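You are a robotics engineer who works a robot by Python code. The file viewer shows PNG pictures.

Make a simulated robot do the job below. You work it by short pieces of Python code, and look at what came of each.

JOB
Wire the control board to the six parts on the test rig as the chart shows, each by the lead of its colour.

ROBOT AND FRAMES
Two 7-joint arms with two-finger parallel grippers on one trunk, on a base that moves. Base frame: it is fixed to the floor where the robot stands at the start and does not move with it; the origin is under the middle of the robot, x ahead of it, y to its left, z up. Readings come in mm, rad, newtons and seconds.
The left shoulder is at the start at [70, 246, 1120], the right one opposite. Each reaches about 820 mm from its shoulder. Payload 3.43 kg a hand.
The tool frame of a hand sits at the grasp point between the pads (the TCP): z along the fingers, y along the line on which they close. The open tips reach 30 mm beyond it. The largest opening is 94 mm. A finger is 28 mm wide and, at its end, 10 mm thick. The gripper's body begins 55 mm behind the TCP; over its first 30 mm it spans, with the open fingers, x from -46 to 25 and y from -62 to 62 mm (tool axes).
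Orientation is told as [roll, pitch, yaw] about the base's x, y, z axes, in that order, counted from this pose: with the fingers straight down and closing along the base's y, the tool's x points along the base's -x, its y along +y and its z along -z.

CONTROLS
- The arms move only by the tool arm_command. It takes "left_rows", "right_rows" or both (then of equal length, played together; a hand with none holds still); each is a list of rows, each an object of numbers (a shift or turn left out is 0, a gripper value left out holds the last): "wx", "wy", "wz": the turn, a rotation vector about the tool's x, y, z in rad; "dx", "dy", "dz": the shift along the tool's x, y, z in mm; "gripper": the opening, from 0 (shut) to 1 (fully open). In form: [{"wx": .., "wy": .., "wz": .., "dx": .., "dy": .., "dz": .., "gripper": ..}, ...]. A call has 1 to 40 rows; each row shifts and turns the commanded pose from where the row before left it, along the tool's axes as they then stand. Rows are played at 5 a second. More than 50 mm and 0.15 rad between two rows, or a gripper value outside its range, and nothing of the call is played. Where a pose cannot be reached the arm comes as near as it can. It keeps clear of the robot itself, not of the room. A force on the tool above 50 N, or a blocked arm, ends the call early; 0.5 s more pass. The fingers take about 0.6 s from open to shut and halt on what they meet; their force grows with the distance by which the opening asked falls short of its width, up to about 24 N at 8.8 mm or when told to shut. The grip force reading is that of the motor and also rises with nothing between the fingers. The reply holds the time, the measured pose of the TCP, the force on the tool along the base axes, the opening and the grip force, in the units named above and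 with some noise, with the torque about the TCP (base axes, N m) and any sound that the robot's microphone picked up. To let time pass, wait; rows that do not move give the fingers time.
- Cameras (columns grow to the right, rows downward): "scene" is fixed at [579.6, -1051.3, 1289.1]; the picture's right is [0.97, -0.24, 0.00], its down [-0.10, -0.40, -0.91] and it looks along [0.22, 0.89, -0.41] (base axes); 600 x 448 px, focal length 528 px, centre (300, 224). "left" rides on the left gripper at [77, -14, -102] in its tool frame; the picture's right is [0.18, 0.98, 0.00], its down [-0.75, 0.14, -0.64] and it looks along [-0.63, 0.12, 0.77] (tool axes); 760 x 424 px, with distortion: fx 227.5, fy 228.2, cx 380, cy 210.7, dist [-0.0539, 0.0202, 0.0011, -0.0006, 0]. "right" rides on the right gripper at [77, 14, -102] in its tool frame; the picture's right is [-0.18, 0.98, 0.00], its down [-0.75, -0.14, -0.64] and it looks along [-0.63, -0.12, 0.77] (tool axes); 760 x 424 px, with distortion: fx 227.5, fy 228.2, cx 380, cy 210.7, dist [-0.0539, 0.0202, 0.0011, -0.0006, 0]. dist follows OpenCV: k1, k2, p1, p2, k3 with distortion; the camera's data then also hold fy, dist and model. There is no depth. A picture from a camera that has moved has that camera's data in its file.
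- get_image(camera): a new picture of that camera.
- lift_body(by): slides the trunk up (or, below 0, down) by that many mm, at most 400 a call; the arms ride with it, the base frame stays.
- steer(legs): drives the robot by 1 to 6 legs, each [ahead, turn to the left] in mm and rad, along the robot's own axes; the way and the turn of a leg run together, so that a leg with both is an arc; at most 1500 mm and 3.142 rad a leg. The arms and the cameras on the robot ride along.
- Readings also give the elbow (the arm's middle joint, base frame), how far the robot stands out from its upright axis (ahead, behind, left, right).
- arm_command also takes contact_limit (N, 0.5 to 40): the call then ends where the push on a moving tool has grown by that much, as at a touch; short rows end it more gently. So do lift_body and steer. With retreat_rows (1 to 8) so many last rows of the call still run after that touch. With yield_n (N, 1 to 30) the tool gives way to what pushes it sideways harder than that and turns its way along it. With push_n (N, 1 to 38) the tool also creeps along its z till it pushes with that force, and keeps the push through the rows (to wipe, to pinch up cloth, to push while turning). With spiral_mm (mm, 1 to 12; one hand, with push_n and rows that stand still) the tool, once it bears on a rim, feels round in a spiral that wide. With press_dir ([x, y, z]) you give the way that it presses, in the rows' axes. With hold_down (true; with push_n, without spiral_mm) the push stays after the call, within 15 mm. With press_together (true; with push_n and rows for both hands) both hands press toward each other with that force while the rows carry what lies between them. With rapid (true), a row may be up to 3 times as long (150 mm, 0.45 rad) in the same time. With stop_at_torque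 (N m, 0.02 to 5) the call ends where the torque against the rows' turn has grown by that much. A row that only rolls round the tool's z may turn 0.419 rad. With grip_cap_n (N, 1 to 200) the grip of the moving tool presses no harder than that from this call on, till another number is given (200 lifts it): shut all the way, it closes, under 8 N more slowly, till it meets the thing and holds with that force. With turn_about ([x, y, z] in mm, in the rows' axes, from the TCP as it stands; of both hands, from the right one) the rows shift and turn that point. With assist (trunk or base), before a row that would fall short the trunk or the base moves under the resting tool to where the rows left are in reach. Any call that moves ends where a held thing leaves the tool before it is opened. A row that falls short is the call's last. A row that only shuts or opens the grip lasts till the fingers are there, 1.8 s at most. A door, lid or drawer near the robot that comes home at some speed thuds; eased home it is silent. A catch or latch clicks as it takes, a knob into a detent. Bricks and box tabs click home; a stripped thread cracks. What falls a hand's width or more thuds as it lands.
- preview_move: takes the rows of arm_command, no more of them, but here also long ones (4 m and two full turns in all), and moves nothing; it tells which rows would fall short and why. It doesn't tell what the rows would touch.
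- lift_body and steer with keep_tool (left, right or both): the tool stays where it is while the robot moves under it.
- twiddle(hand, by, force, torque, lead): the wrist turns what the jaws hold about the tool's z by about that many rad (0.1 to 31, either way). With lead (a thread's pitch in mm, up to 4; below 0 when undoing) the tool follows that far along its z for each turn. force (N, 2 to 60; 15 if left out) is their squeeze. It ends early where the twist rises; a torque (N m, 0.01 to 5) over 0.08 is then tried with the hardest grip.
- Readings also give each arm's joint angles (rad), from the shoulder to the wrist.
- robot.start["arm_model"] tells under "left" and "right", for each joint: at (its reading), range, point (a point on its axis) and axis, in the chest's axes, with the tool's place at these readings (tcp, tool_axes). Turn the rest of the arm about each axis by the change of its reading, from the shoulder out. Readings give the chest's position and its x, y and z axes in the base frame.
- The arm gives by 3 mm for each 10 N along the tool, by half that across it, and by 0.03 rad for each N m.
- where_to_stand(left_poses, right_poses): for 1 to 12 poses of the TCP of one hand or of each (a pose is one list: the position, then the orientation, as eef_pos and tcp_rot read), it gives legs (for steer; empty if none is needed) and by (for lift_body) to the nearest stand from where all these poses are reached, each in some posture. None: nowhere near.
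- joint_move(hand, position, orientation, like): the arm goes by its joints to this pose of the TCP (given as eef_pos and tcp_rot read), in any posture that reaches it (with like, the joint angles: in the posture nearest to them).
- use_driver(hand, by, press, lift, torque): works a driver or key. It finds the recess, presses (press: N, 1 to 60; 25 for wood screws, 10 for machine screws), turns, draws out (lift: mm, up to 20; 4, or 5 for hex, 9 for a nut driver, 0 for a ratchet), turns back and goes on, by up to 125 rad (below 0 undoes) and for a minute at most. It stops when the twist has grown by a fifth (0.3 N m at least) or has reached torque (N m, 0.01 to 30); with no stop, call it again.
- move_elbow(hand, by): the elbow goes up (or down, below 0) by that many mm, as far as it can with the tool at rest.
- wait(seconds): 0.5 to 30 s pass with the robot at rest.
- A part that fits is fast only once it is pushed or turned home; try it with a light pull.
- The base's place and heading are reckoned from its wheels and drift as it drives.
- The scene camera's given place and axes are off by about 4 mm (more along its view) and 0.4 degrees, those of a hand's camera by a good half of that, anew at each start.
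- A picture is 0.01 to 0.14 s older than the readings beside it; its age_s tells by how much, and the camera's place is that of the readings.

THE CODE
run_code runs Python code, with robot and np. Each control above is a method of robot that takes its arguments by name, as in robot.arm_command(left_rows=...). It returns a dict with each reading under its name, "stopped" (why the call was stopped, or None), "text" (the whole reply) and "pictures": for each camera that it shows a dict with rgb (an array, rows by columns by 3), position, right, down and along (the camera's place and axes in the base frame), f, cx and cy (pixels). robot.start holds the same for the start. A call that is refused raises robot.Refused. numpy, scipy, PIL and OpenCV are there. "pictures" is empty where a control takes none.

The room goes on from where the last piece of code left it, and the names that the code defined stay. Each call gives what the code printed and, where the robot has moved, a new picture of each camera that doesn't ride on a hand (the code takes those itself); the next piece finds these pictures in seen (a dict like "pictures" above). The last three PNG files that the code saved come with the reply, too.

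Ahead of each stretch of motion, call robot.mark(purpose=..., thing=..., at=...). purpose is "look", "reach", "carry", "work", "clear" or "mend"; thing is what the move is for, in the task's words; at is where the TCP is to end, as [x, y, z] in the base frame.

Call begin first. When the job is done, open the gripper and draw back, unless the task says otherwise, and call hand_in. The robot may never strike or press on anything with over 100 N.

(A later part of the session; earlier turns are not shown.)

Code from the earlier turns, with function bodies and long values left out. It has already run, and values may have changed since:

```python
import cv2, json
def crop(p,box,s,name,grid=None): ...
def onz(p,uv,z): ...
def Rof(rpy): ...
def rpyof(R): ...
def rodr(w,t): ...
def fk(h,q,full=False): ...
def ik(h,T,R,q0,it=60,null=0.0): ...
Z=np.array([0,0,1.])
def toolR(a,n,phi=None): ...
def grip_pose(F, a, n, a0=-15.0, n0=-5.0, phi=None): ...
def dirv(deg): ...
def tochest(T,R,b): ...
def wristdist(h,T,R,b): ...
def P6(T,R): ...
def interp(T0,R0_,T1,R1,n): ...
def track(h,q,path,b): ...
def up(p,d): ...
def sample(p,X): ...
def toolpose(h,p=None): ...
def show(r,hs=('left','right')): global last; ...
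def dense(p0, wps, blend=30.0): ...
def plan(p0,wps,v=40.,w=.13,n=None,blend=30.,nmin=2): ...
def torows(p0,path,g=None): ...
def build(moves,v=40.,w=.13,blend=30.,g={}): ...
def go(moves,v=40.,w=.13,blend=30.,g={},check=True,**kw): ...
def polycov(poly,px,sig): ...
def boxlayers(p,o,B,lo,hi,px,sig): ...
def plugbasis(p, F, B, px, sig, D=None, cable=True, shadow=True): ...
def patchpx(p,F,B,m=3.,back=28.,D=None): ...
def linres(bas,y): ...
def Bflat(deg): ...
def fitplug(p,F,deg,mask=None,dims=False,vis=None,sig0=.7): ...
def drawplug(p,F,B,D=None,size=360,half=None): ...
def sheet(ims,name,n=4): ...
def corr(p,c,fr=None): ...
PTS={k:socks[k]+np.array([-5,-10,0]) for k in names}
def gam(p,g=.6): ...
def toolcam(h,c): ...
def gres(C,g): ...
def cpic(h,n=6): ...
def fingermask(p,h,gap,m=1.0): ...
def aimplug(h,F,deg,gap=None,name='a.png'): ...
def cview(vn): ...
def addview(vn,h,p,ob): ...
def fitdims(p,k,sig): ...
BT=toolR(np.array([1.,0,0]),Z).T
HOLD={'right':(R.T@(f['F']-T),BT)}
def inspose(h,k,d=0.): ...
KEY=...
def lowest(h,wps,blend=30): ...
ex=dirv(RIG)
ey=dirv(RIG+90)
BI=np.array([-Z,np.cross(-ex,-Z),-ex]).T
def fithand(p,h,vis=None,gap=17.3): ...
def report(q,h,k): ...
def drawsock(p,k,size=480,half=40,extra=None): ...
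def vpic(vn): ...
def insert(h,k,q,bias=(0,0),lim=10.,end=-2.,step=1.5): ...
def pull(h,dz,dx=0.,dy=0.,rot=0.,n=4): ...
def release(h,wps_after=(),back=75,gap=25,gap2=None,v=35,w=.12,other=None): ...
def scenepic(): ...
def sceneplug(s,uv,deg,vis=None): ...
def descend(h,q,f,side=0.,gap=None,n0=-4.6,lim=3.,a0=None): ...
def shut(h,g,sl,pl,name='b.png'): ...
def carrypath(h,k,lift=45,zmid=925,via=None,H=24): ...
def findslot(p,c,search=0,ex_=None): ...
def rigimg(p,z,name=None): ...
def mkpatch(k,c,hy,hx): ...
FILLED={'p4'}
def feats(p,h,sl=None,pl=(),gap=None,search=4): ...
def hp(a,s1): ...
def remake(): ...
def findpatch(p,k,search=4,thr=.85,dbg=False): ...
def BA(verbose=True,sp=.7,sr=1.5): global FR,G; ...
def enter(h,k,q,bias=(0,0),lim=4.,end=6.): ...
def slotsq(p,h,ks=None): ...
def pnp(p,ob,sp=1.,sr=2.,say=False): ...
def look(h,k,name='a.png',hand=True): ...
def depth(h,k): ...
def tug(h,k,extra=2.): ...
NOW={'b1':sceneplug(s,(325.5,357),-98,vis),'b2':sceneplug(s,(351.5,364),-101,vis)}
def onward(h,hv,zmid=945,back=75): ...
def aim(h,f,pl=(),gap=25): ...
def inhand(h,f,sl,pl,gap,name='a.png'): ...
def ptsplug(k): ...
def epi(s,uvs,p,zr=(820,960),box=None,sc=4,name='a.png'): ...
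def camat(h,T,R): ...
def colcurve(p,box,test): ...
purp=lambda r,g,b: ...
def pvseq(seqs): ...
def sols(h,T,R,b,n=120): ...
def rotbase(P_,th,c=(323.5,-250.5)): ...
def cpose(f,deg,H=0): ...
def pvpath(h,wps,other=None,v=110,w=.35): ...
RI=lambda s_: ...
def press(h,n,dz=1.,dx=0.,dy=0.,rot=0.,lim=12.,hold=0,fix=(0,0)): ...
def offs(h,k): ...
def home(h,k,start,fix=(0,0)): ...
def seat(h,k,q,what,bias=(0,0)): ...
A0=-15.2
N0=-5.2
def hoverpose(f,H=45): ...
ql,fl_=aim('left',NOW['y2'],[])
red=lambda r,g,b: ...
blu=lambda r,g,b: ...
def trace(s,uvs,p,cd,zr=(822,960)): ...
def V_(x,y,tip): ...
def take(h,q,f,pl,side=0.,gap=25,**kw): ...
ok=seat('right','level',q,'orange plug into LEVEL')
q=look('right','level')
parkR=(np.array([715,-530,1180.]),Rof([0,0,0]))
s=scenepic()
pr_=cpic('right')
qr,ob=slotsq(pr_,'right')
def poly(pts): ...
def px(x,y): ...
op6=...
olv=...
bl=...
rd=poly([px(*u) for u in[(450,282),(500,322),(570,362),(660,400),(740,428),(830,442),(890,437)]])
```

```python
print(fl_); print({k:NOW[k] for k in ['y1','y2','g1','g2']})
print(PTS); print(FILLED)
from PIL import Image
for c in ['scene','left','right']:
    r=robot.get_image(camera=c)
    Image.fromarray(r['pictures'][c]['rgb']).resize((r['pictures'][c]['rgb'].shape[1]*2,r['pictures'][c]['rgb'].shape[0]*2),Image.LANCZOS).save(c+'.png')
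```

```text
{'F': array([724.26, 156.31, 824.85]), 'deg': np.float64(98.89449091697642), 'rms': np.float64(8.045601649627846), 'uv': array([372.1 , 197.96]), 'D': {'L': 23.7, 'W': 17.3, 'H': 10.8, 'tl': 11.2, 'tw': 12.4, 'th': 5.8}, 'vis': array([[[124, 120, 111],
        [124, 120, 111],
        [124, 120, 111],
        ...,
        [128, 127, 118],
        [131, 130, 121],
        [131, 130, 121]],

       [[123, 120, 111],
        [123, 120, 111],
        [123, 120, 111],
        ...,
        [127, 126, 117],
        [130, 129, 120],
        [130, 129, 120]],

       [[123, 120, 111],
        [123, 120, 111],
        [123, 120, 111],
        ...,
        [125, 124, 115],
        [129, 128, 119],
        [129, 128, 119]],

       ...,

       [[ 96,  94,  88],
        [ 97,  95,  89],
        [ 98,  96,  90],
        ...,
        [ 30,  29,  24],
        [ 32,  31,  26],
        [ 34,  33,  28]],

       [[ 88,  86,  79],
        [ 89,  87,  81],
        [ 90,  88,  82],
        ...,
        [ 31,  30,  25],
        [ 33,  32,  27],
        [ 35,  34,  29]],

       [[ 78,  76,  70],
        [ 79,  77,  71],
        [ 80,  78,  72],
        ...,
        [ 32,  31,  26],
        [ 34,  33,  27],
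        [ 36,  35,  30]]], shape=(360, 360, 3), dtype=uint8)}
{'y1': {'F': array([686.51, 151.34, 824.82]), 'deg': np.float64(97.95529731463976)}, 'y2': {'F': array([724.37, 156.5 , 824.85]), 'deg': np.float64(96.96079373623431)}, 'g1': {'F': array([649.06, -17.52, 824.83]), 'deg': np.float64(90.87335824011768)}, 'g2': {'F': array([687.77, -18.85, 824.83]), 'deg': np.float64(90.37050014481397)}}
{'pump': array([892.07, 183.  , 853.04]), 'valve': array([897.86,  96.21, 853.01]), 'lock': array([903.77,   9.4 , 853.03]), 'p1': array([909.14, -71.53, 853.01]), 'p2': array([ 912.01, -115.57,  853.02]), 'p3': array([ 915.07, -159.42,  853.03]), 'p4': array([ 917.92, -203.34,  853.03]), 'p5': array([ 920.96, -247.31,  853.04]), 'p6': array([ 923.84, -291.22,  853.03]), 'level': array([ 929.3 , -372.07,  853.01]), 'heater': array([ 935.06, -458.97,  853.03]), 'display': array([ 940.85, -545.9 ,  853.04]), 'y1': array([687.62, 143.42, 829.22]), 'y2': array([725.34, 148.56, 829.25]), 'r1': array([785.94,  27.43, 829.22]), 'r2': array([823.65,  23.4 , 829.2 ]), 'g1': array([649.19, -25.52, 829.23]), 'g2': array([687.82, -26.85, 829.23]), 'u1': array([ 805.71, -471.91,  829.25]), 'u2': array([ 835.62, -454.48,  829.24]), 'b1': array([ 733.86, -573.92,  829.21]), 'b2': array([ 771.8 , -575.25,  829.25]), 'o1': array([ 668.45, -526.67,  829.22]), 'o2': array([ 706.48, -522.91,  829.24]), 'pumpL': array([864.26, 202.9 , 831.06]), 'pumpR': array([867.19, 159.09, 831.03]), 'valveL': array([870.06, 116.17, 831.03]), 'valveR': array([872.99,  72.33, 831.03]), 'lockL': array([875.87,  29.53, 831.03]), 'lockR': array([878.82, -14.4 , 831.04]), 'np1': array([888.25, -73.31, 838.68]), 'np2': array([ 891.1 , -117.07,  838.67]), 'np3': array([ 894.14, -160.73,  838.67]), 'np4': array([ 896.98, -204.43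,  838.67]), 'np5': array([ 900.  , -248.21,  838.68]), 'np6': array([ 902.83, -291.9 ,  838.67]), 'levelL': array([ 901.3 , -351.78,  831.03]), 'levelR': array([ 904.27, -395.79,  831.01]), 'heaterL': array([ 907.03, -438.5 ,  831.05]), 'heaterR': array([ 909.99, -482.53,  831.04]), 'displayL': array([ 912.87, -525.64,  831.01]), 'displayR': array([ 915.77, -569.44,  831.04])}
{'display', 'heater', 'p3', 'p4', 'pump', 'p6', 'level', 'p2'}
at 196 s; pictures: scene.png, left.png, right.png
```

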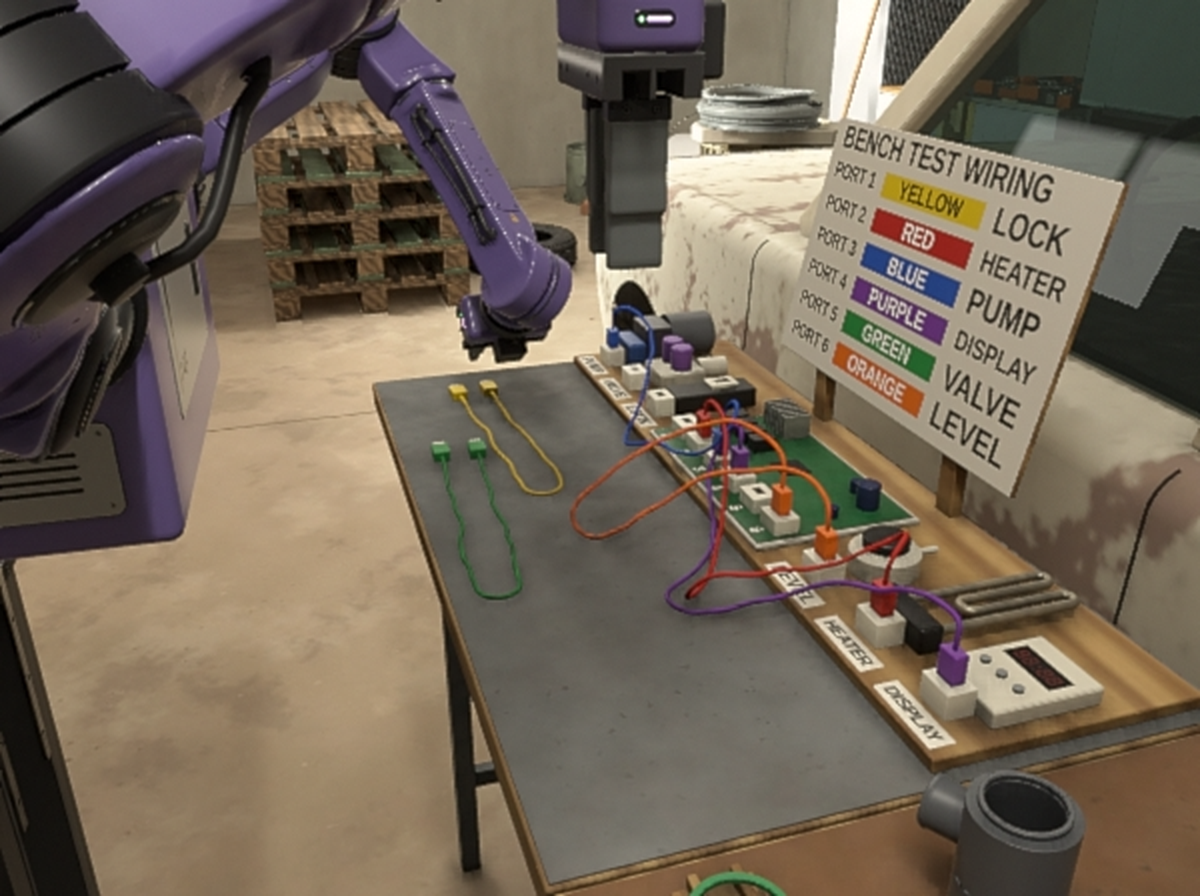

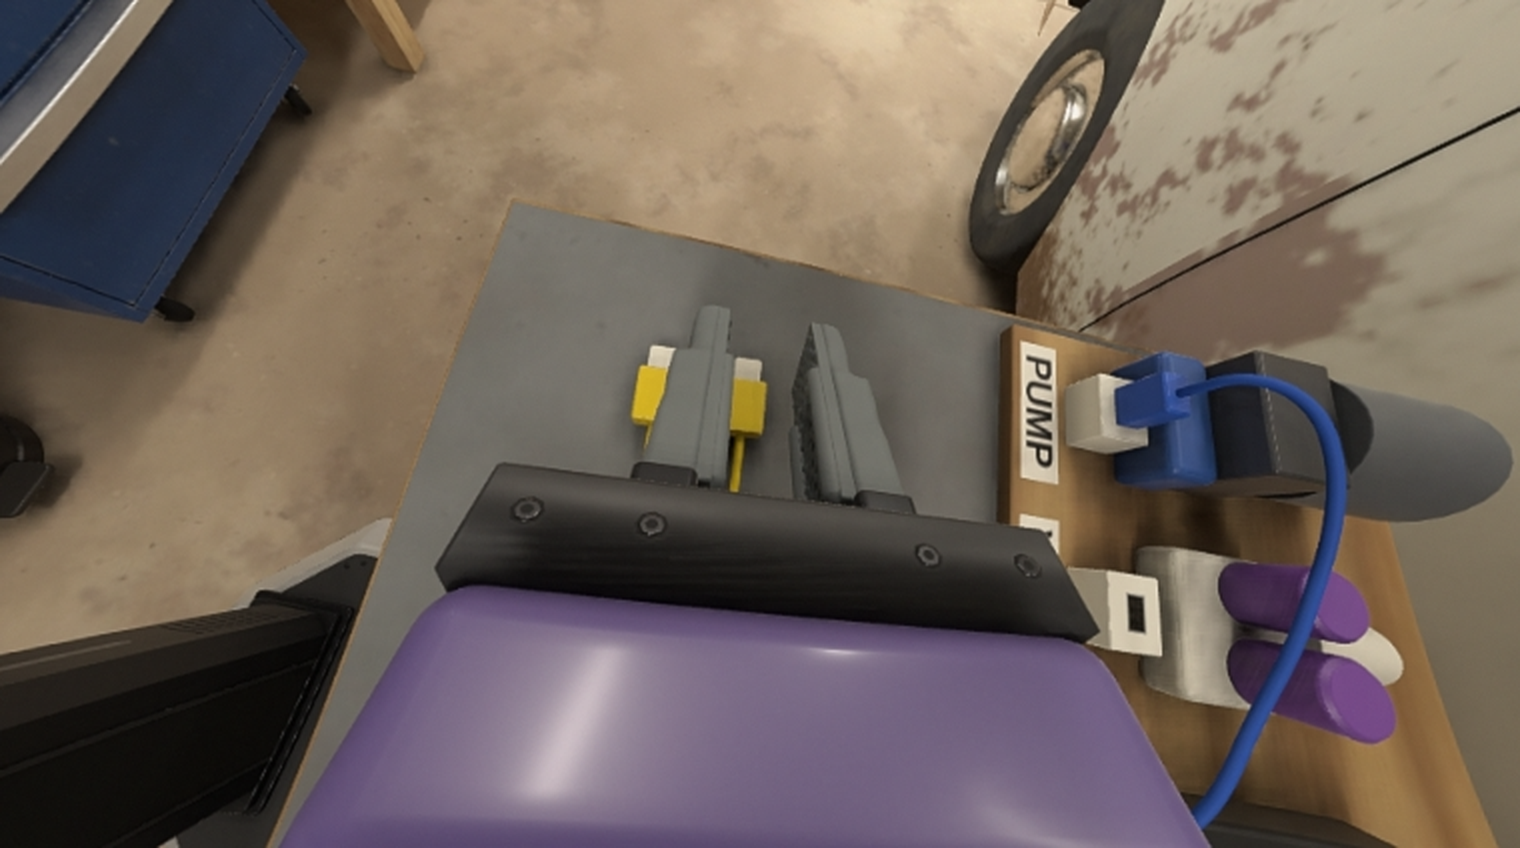

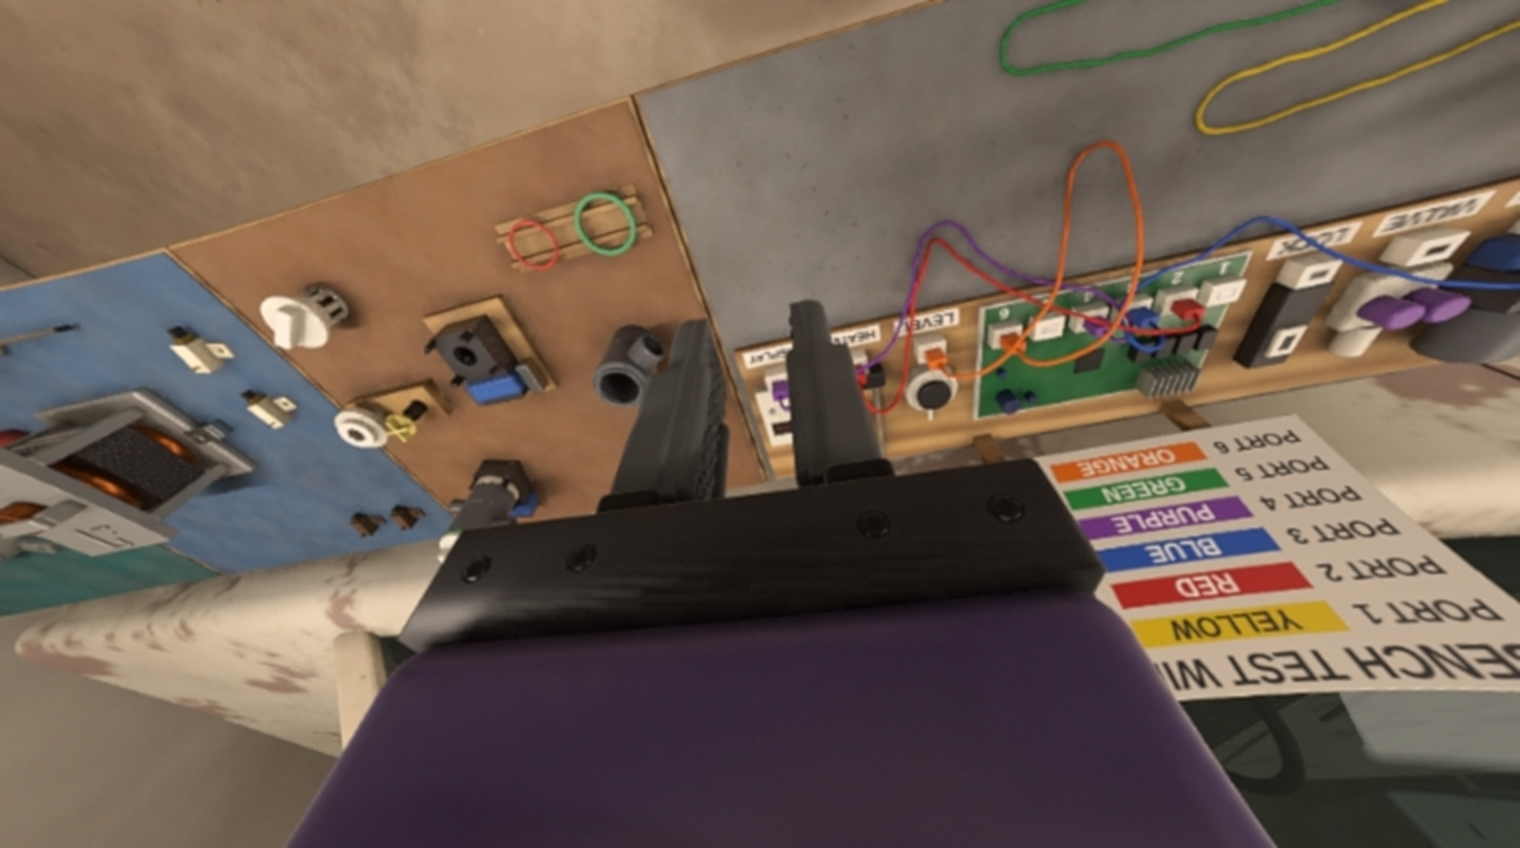

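```python
print(BI,BT,HOLD)
h='left'
q,f=aim(h,fl_,pl=['y1'])
print(toolpose(h),hoverpose(f))
Image.fromarray(f['vis']).save('a.png')
```

```text
[[-0.    0.07 -1.  ]
 [-0.   -1.   -0.07]
 [-1.    0.   -0.  ]] [[ 0.57  0.    0.82]
 [ 0.   -1.    0.  ]
 [ 0.82  0.   -0.57]] {'right': (array([-0.83,  0.  , 38.96]), array([[ 0.57,  0.  ,  0.82],
       [ 0.  , -1.  ,  0.  ],
       [ 0.82,  0.  , -0.57]])), 'left': (array([-0.64,  0.  , 39.43]), array([[ 0.57,  0.  ,  0.82],
       [ 0.  , -1.  ,  0.  ],
       [ 0.82,  0.  , -0.57]]))}
pnp shift [0.05 0.06 0.02] sd [0.44 0.4  0.33] rms 0.14 n 4 | plug [724.3  156.42 824.85] 98.7 rms 8.2 moved [0.05 0.12 0.  ]
(array([728.54, 126.15, 892.7 ]), array([[-0.07,  0.99, -0.1 ],
       [ 0.57,  0.12,  0.81],
       [ 0.82, -0.  , -0.58]])) (array([729.1 , 125.04, 893.33]), array([[-0.09,  0.99, -0.12],
       [ 0.57,  0.15,  0.81],
       [ 0.82,  0.  , -0.57]]))
at 196 s; pictures: a.png
```

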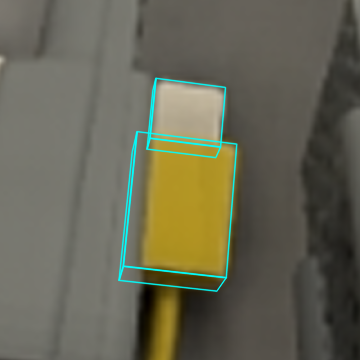

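```python
gp_=grip_pose(f['F'],dirv(f['deg']),Z,A0,N0)
robot.mark(purpose='reach',thing='yellow lead plug',at=[float(x) for x in gp_[0]])
g2=take(h,q,f,['y1'])
print('bad' in g2, HOLD[h])
```

```text
14 rows
t 199.7 stopped: None
left T [727.94 124.96 849.52] F [-0.1, 0.6, 0.1] M [0.01, -0.01, 0.01] gap 25.1 grip 0.0 q [ 2.07  0.58  0.46  1.98 -1.05 -1.97  0.43]
  > left joints allow a turn about the tool's z of: [3.84, -3.142]
pnp shift [ 0.57  0.77 -1.3 ] sd [0.36 0.32 0.28] rms 0.24 n 5
plug [724.11 156.53 824.85] 97.7 rms 10.4 F tool [-1.33  0.11 38.91] corner [-14.55  -0.06  -5.3 ] twist [  2.35   2.14 -10.96]
t 200.2 stopped: None
left T [728.85 125.34 847.66] F [-0.9, -0.3, 0.7] M [0.02, 0.01, -0.02] gap 16.9 grip 24.5 q [ 2.07  0.58  0.46  1.97 -1.04 -1.97  0.43]
  > left joints allow a turn about the tool's z of: [3.84, -3.142]
pnp shift [-0.1   0.39  0.46] sd [0.36 0.32 0.27] rms 0.12 n 5
plug [724.24 156.28 824.85] 98.7 rms 11.9 F tool [-1.41  0.23 38.66] corner [-14.31   0.18  -5.37] twist [ 0.98  1.86 -3.07]
False (array([-1.41,  0.  , 38.66]), array([[ 0.57,  0.  ,  0.82],
       [ 0.  , -1.  ,  0.  ],
       [ 0.82,  0.  , -0.57]]))
at 200 s; pictures: scene, a.png, b.png
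```

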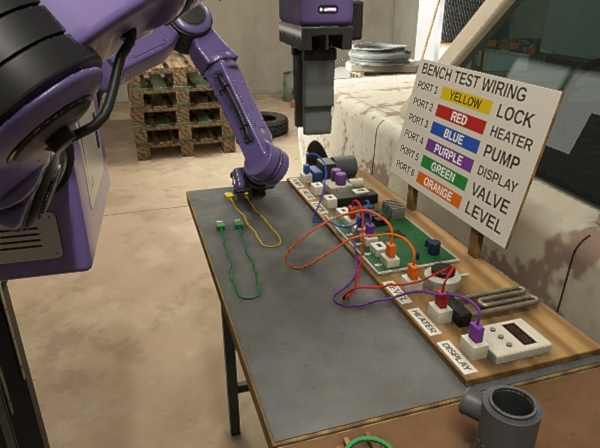

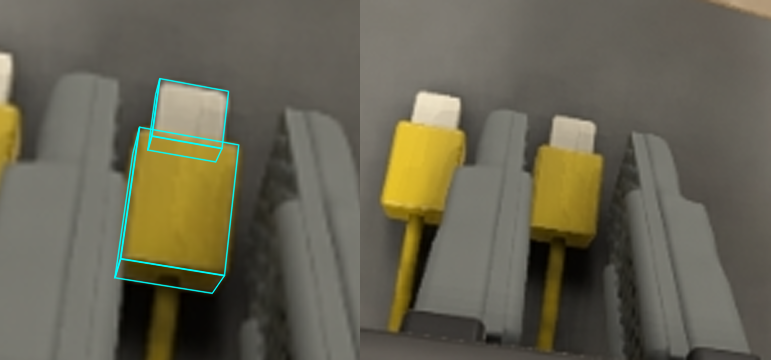

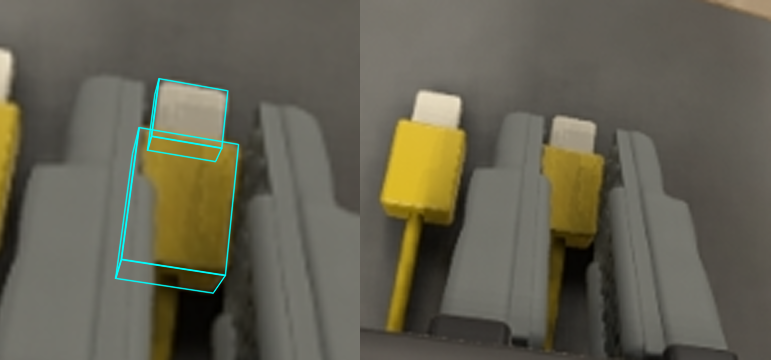

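```python
k='p1'
print(inspose(h,k,24))
wps=carrypath(h,k,via=[((800,30,935),.55)])
for w_ in wps: print(w_[0])
go({h:wps},v=35,w=.13,blend=30,check='only')
lowest(h,wps)
print(KEY)
```

```text
(array([885.92, -73.1 , 907.91]), array([[-0.82, -0.07,  0.57],
       [-0.06,  1.  ,  0.04],
       [-0.57,  0.  , -0.82]]))
[728.85 125.34 892.66]
[800.  30. 935.]
[879.52 -65.42 927.91]
[885.92 -73.1  907.91]
preview: every row is in reach
[729. 125. 854.] low 12 [722. 167. 823.] xmax 795.0
[729. 125. 872.] low 12 [722. 165. 840.] xmax 798.0
[732. 121. 892.] low 12 [725. 158. 856.] xmax 805.0
[741. 109. 900.] low 12 [735. 143. 861.] xmax 816.0
[751.  96. 906.] low 12 [745. 128. 865.] xmax 826.0
[760.  83. 911.] low 12 [756. 112. 868.] xmax 836.0
[770.  71. 917.] low 12 [767.  96. 872.] xmax 844.0
[779.  58. 923.] low 12 [779.  80. 876.] xmax 851.0
[789.  45. 928.] low 12 [791.  64. 880.] xmax 857.0
[799.  32. 933.] low 12 [803.  48. 884.] xmax 862.0
[809.  19. 934.] low 12 [817.  33. 885.] xmax 867.0
[820.   6. 933.] low 12 [831.  17. 884.] xmax 871.0
[831.  -7. 932.] low 12 [845.   2. 883.] xmax 874.0
[841. -20. 931.] low 12 [859. -13. 883.] xmax 876.0
[852. -32. 930.] low 12 [873. -28. 883.] xmax 880.0
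[863. -45. 929.] low 12 [887. -42. 884.] xmax 890.0
[874. -59. 928.] low 12 [902. -56. 884.] xmax 902.0
[883. -70. 916.] low 12 [913. -68. 873.] xmax 914.0
[886. -73. 908.] low 12 [916. -71. 865.] xmax 916.0
[[  14.   25.   30.]
 [  14.  -25.   30.]
 [ -14.   25.   30.]
 [ -14.  -25.   30.]
 [ -46.   55.  -55.]
 [ -46.  -55.  -55.]
 [  25.   55.  -55.]
 [  25.  -55.  -55.]
 [ 100.   35. -100.]
 [ 100.  -35. -100.]
 [  77.   35.  -85.]
 [  77.  -35.  -85.]
 [   0.    0.   52.]]
at 200 s; pictures: scene
```

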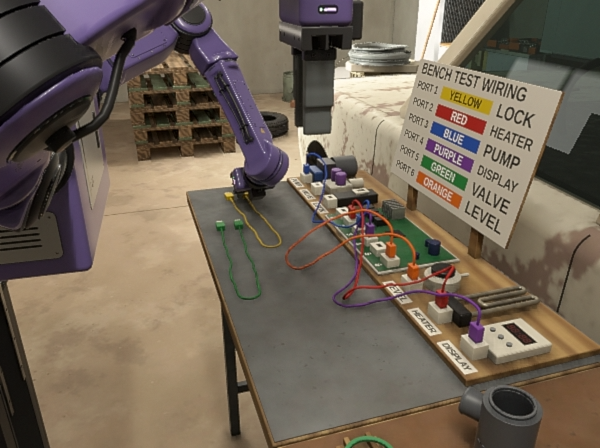

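```python
robot.mark(purpose='carry',thing='yellow lead plug to port 1',at=[float(x) for x in inspose(h,k)[0]])
r=go({h:wps},v=35,w=.13,blend=30,check=False)
q=look(h,k)
Image.fromarray(cv2.resize(q['rgb'],None,fx=2,fy=2,interpolation=cv2.INTER_CUBIC)).save('b.png')
crop(scenepic(),(180,150,480,350),4,'c.png')
```

```text
19 rows
t 204.5 stopped: None
left T [885.23 -74.68 909.6 ] F [-1.0, -0.5, 0.5] M [0.02, 0.02, -0.02] gap 16.9 grip 24.2 q [ 2.15  0.64  0.76  1.97 -1.74 -1.01  1.83]
  > left joints allow a turn about the tool's z of: [4.887, -1.222]
left off target [-0.69 -1.58  1.69] [ 2.07  0.   -6.3 ] mrad
pnp shift [-1.    0.14 -0.14] sd [0.17 0.3  0.13] rms 0.16 n 12 ['valve', 'lock', 'p1', 'p5', 'pumpR', 'valveL', 'valveR', 'lockL', 'lockR', 'np1', 'np2', 'np5']
tip from slot: x -1.81 y -1.30 z 13.52 tilt mrad [ 2.13  0.31 -5.81]
in hand: slip along 0.28, sideways 0.41, turn 0.9 deg, rms 10.4
at 204 s; pictures: scene, a.png, b.png, c.png
```

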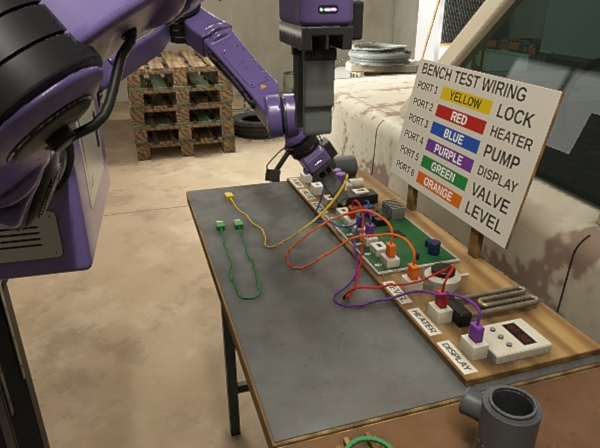

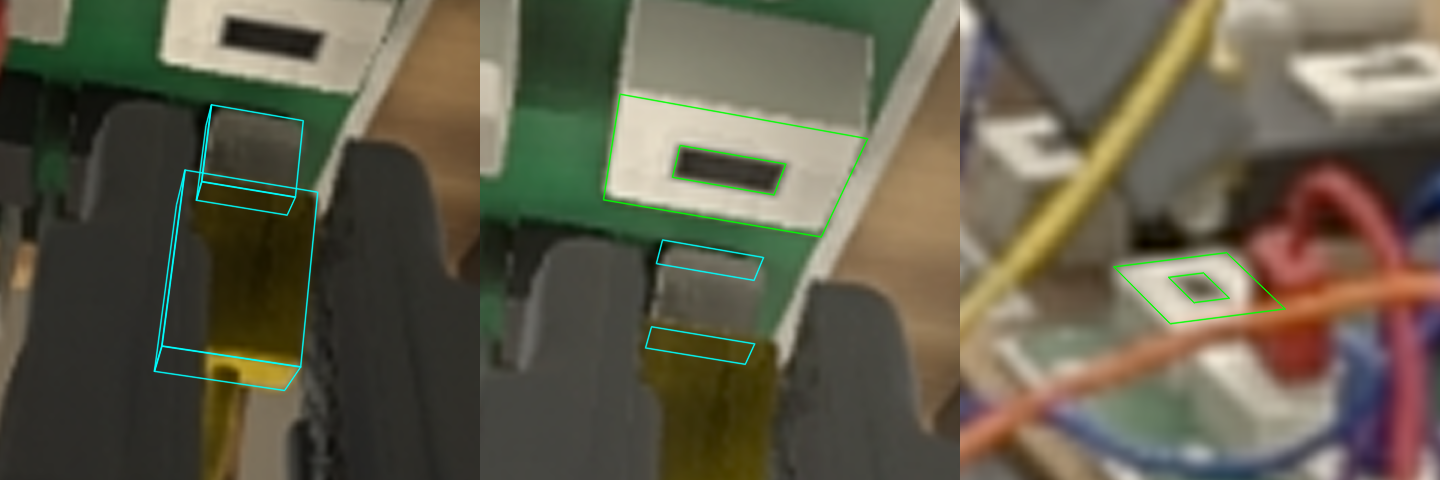

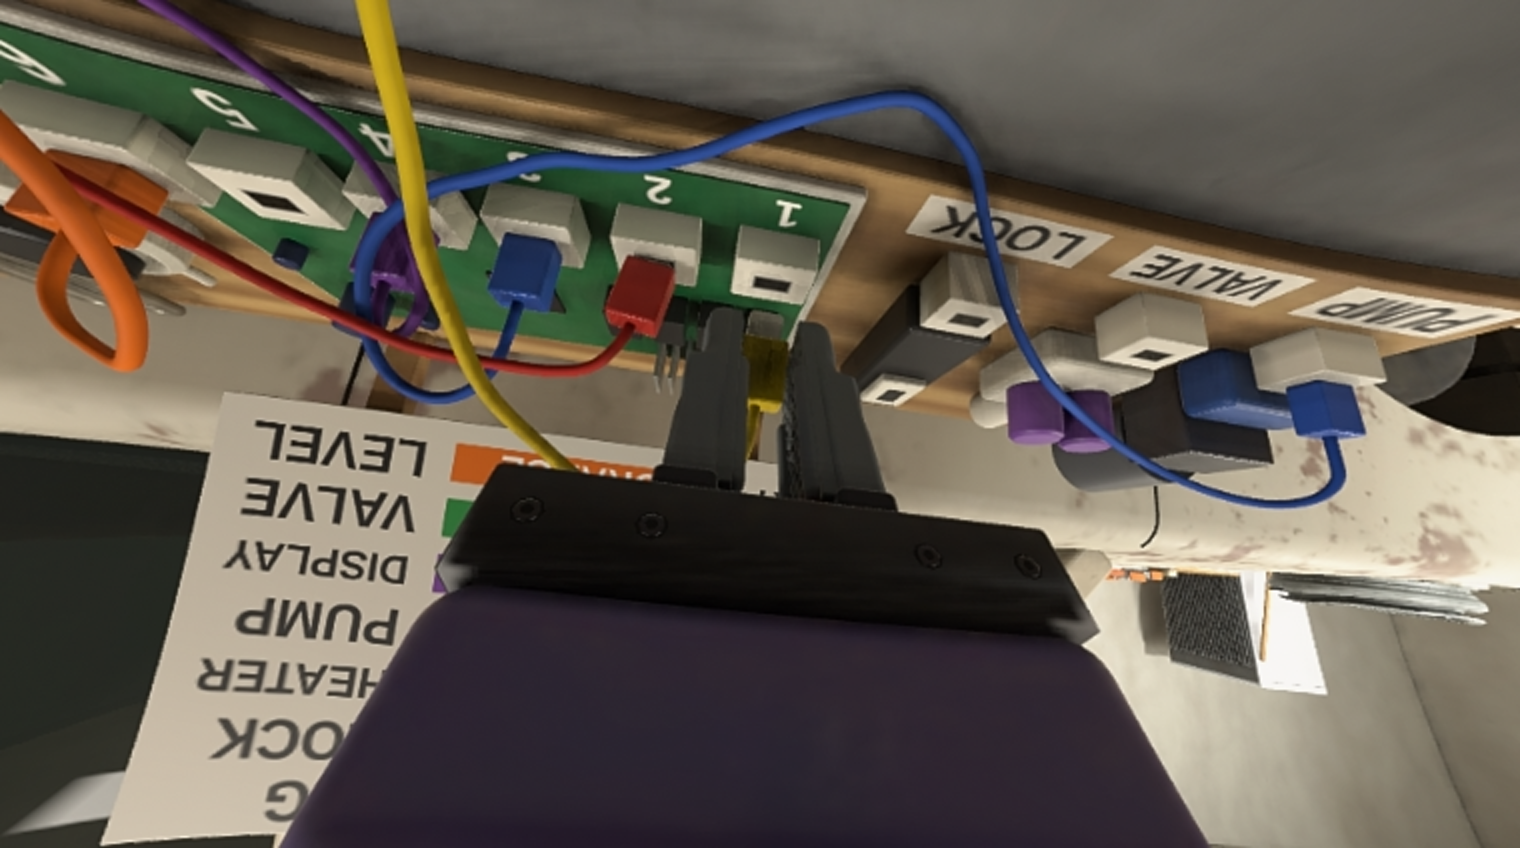

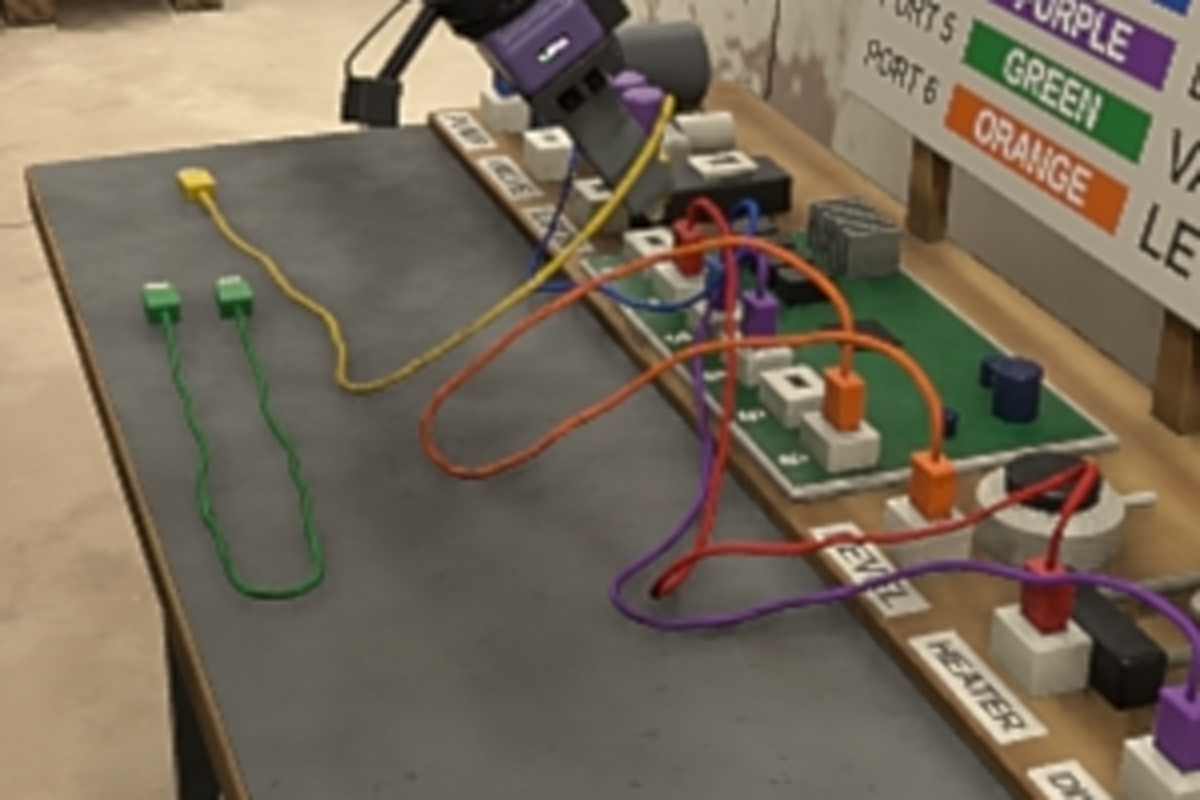

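```python
ok=seat(h,k,q,'yellow lead plug into port 1');print(ok)
p=cpic(h);crop(p,(250,60,550,260),4,'b.png')
crop(scenepic(),(180,150,480,350),4,'c.png')
```

```text
10 rows
t 206.7 stopped: None
left T [887.05 -72.01 896.19] F [-0.9, -0.3, 1.5] M [0.04, -0.01, 0.03] gap 16.9 grip 23.6 q [ 2.1   0.64  0.76  1.95 -1.78 -1.01  1.85]
  > left joints allow a turn about the tool's z of: [6.109, -1.222]
tip from slot: x 1.55 y 0.81 z -1.56 tilt mrad [ 3.48 -1.52  2.48]
NOT ENTERED
False
at 207 s; pictures: scene, b.png, c.png
```

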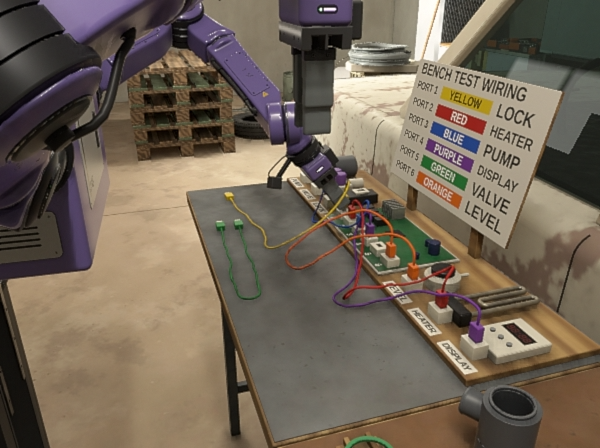

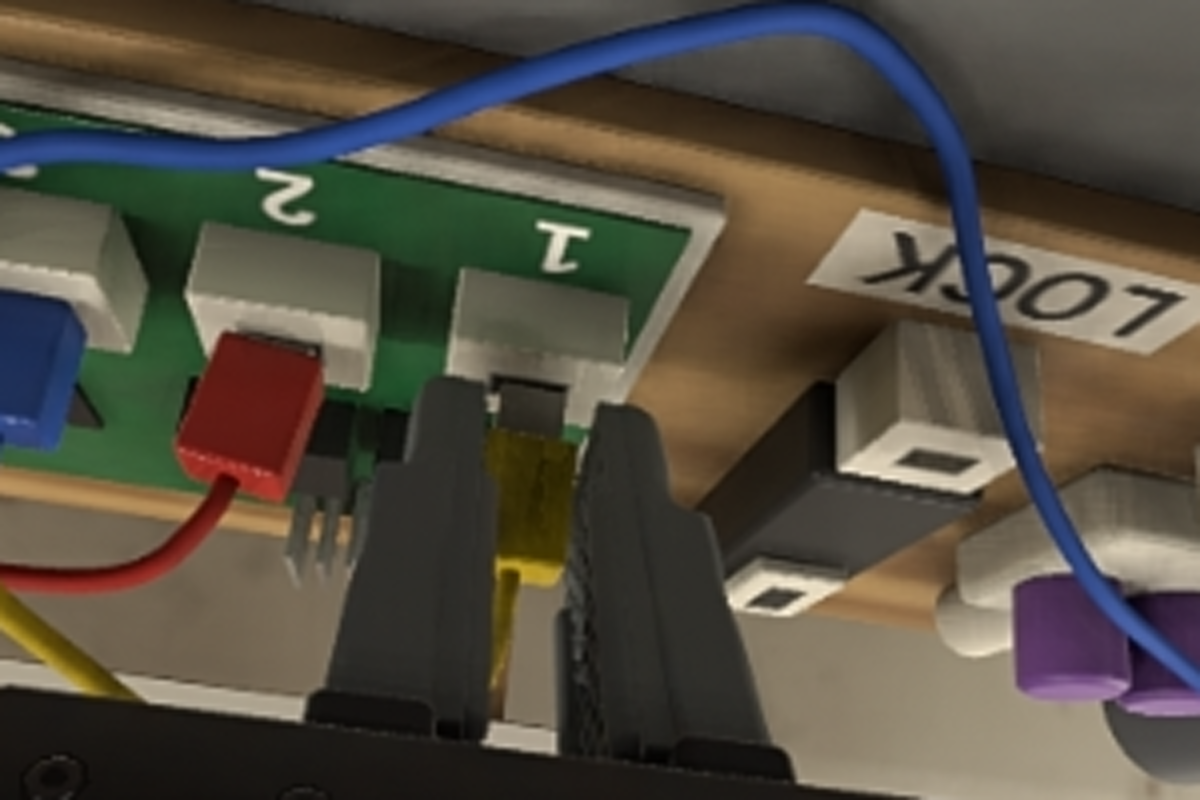

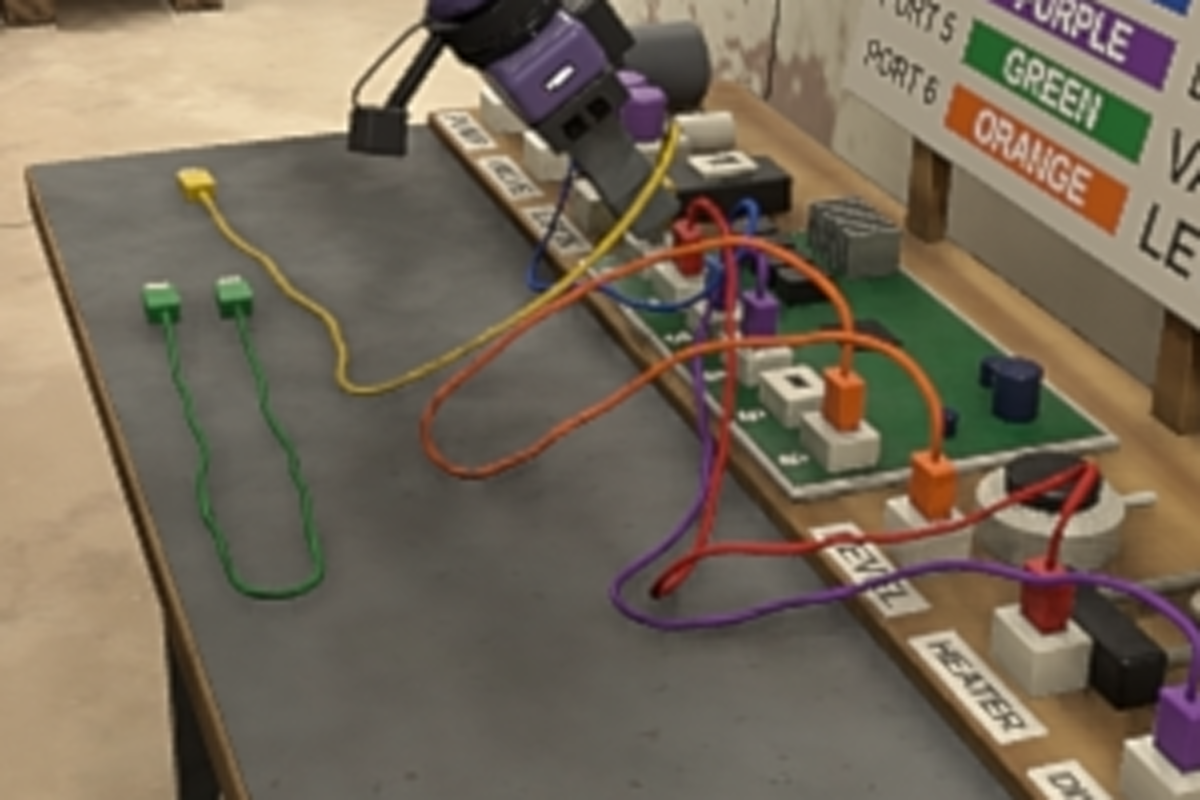

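```python
p=cpic(h,8);q,ob=slotsq(p,h)
a1=crop(p,(225,100,365,200),9,'b.png')
vis=[drawplug(q,PTS[kk],BI,size=480) for kk in ['p2','p3','p4']]
sheet(vis,'a.png',3)
```

```text
at 207 s; pictures: b.png, a.png
```

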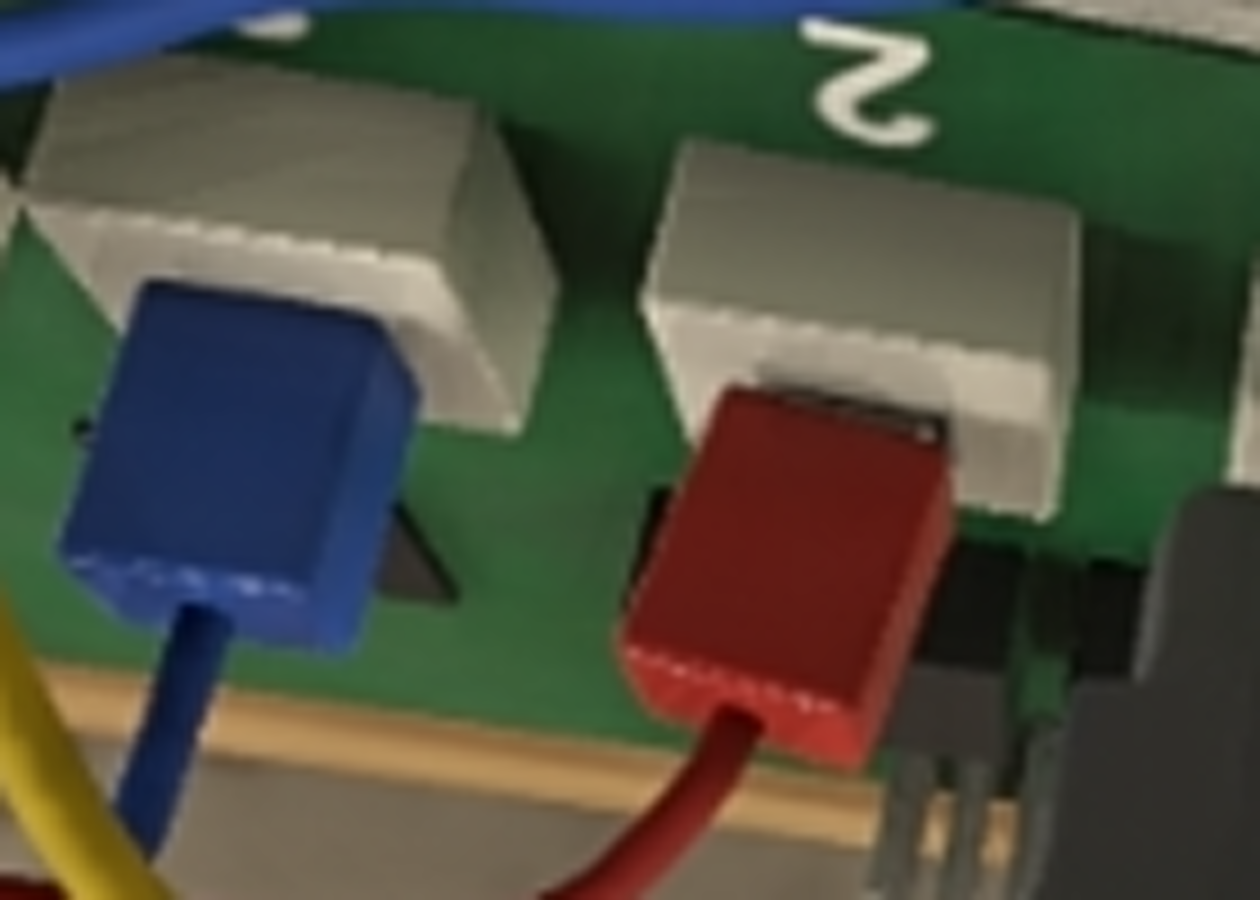

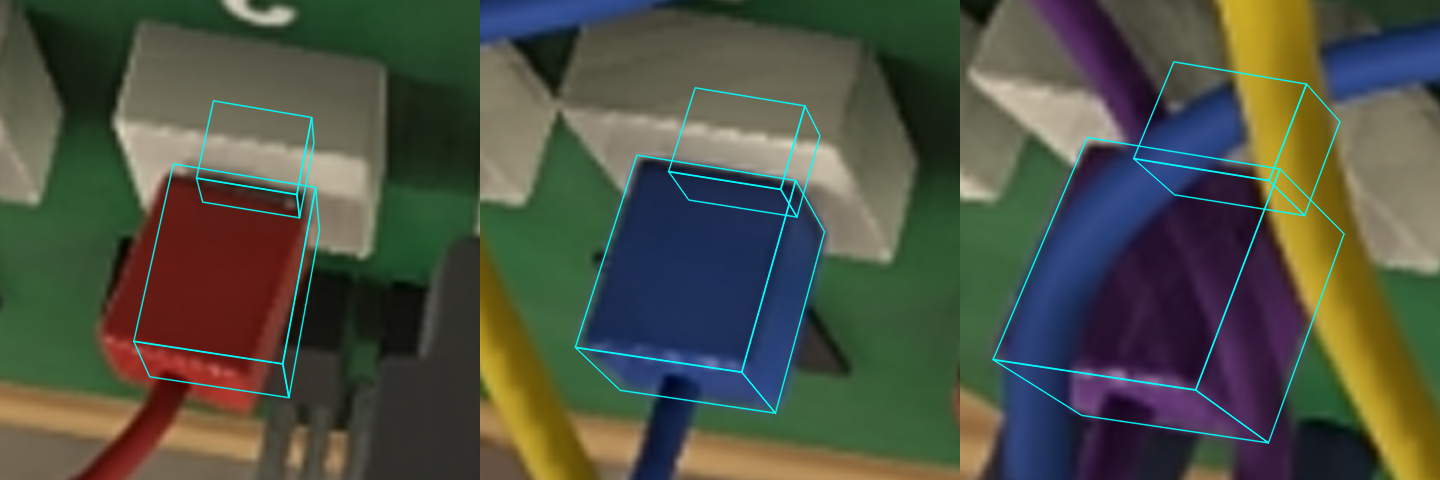

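```python
ok=home(h,k,9.8,fix=(-1.1,-.55));print(ok)
p=cpic(h,8);q,ob=slotsq(p,h)
crop(p,(250,60,550,260),4,'b.png')
vis=[drawplug(q,PTS[kk],BI,size=480) for kk in ['p1','p2','p3']]
sheet(vis,'a.png',3)
```

```text
t 208.9 stopped: None
left T [886.96 -74.15 883.83] F [-1.9, 0.2, 17.5] M [0.06, -0.42, 0.04] gap 16.9 grip 24.1 q [ 2.07  0.63  0.75  1.94 -1.81 -0.99  1.87]
  > left joints allow a turn about the tool's z of: [6.109, -1.222]
  > heard: snap
tip from slot: x 0.40 y -0.55 z -12.05 tilt mrad [-4.27 -1.87  2.7 ]
t 209.9 stopped: None
left T [888.19 -74.18 884.99] F [-1.0, -1.1, -2.6] M [-0.05, 0.09, -0.08] gap 16.9 grip 24.1 q [ 2.08  0.63  0.75  1.95 -1.81 -0.99  1.87]
  > left joints allow a turn about the tool's z of: [6.109, -1.222]
tip from slot: x 0.36 y -0.52 z -12.02 tilt mrad [-4.65  1.54  0.6 ]
True
at 210 s; pictures: scene, b.png, a.png
```

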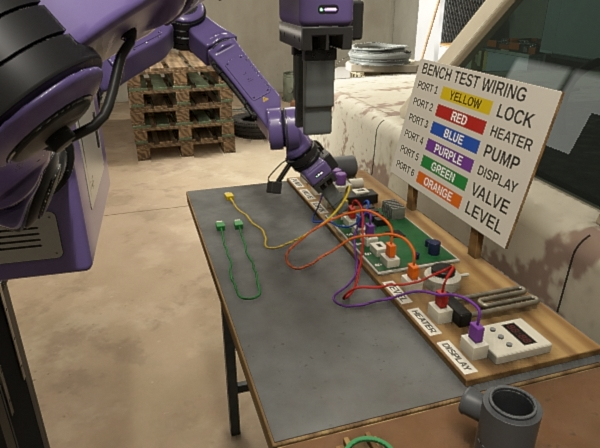

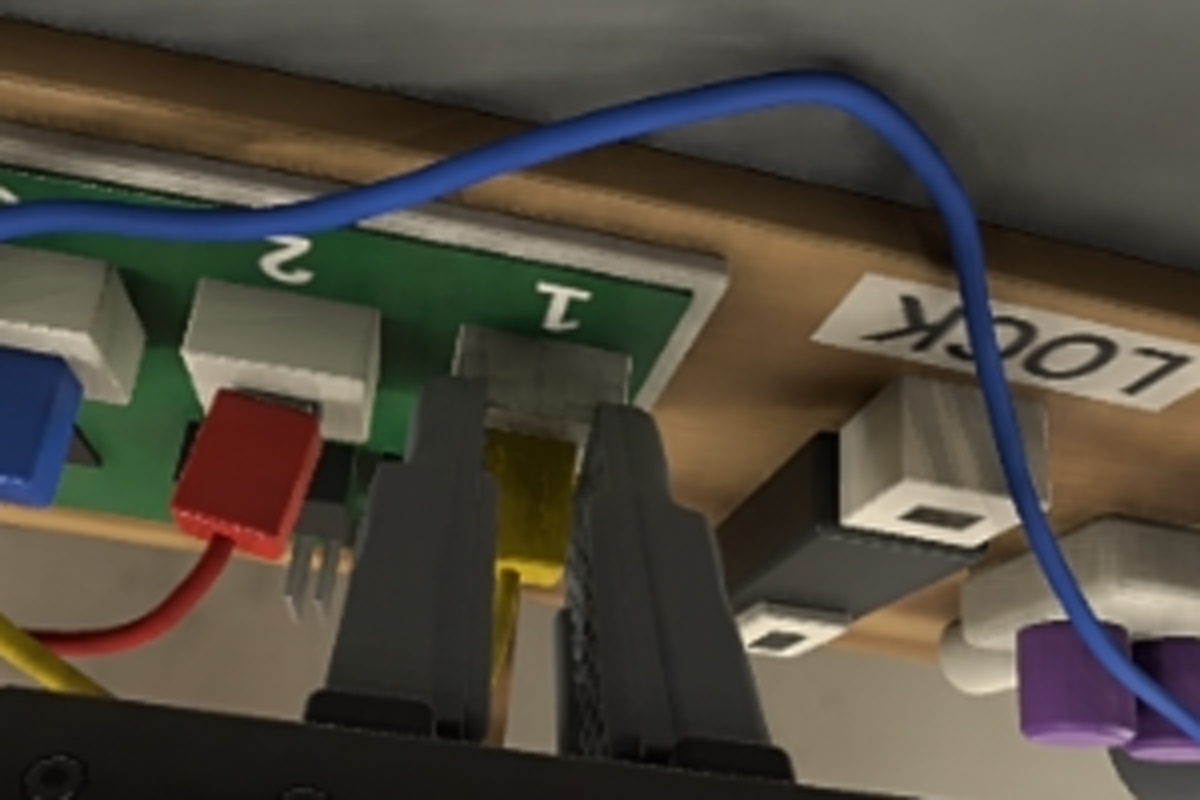

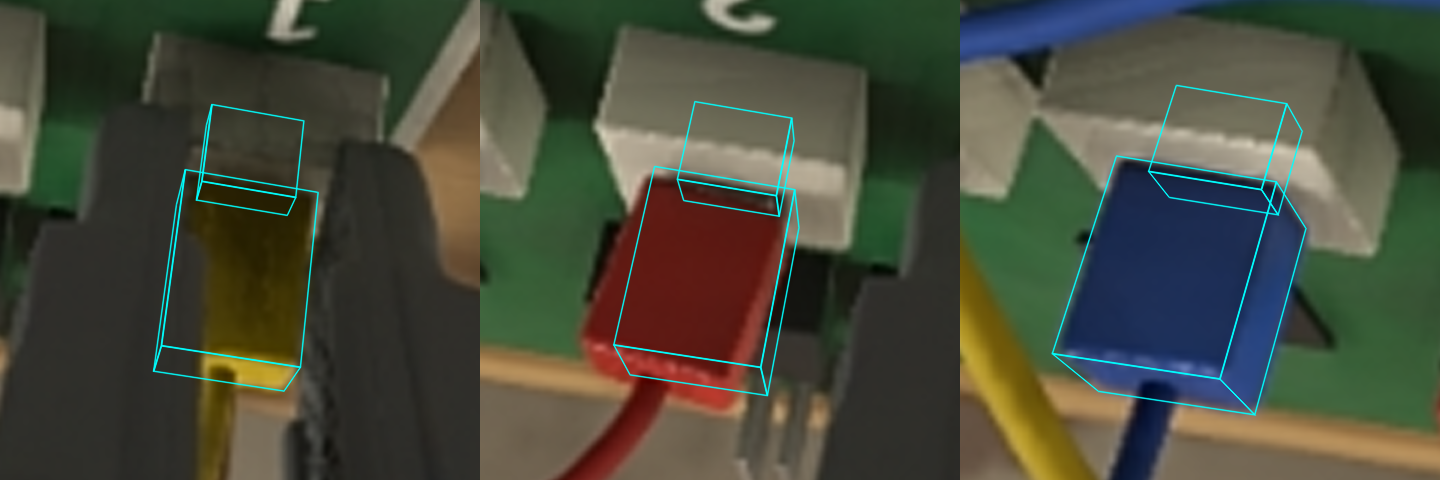

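```python
def fitseat(ps,k,x0=None,masks=None,sigs=None):
    # 6-dof fit of a plug that stands in socket k
    data=[]
    def pose(x): return PTS[k]+ex*x[0]+ey*x[1]+Z*x[2],rodr(ex,x[3]/50)@rodr(ey,x[4]/50)@rodr(Z,x[5]/50)@BI
    x0=np.zeros(6) if x0 is None else np.array(x0,float)
    return pose
# silhouette of the red body by colour
def redmask(rgb):
    a=rgb.astype(float);return np.clip(((a[...,0]-np.maximum(a[...,1],a[...,2]))/(a[...,0]+8)-.1)/.5,0,1)
s=scenepic()
vis=[drawplug(s,PTS[kk],BI,size=400,half=20) for kk in ['p2','p3','p4','p6','level','heater','display','pump']]
sheet(vis,'a.png',4)
pr=cpic('right',8);qr,ob=slotsq(pr,'right');print(qr['info'],[o[0] for o in ob])
vis=[drawplug(qr,PTS[kk],BI,size=400,half=16) for kk in ['p2','p3','p4','p6','level','heater','display','pump']]
sheet(vis,'b.png',4)
vis=[drawplug(q,PTS[kk],BI,size=400) for kk in ['p2','p3','p4','p6','pump']]
sheet(vis,'c.png',4)
```

```text
pnp shift [ 0.26 -0.39  0.64] sd [0.71 0.79 0.77] rms 0.32 n 5 ['np1', 'np6', 'levelL', 'heaterL', 'displayR']
at 210 s; pictures: a.png, b.png, c.png
```

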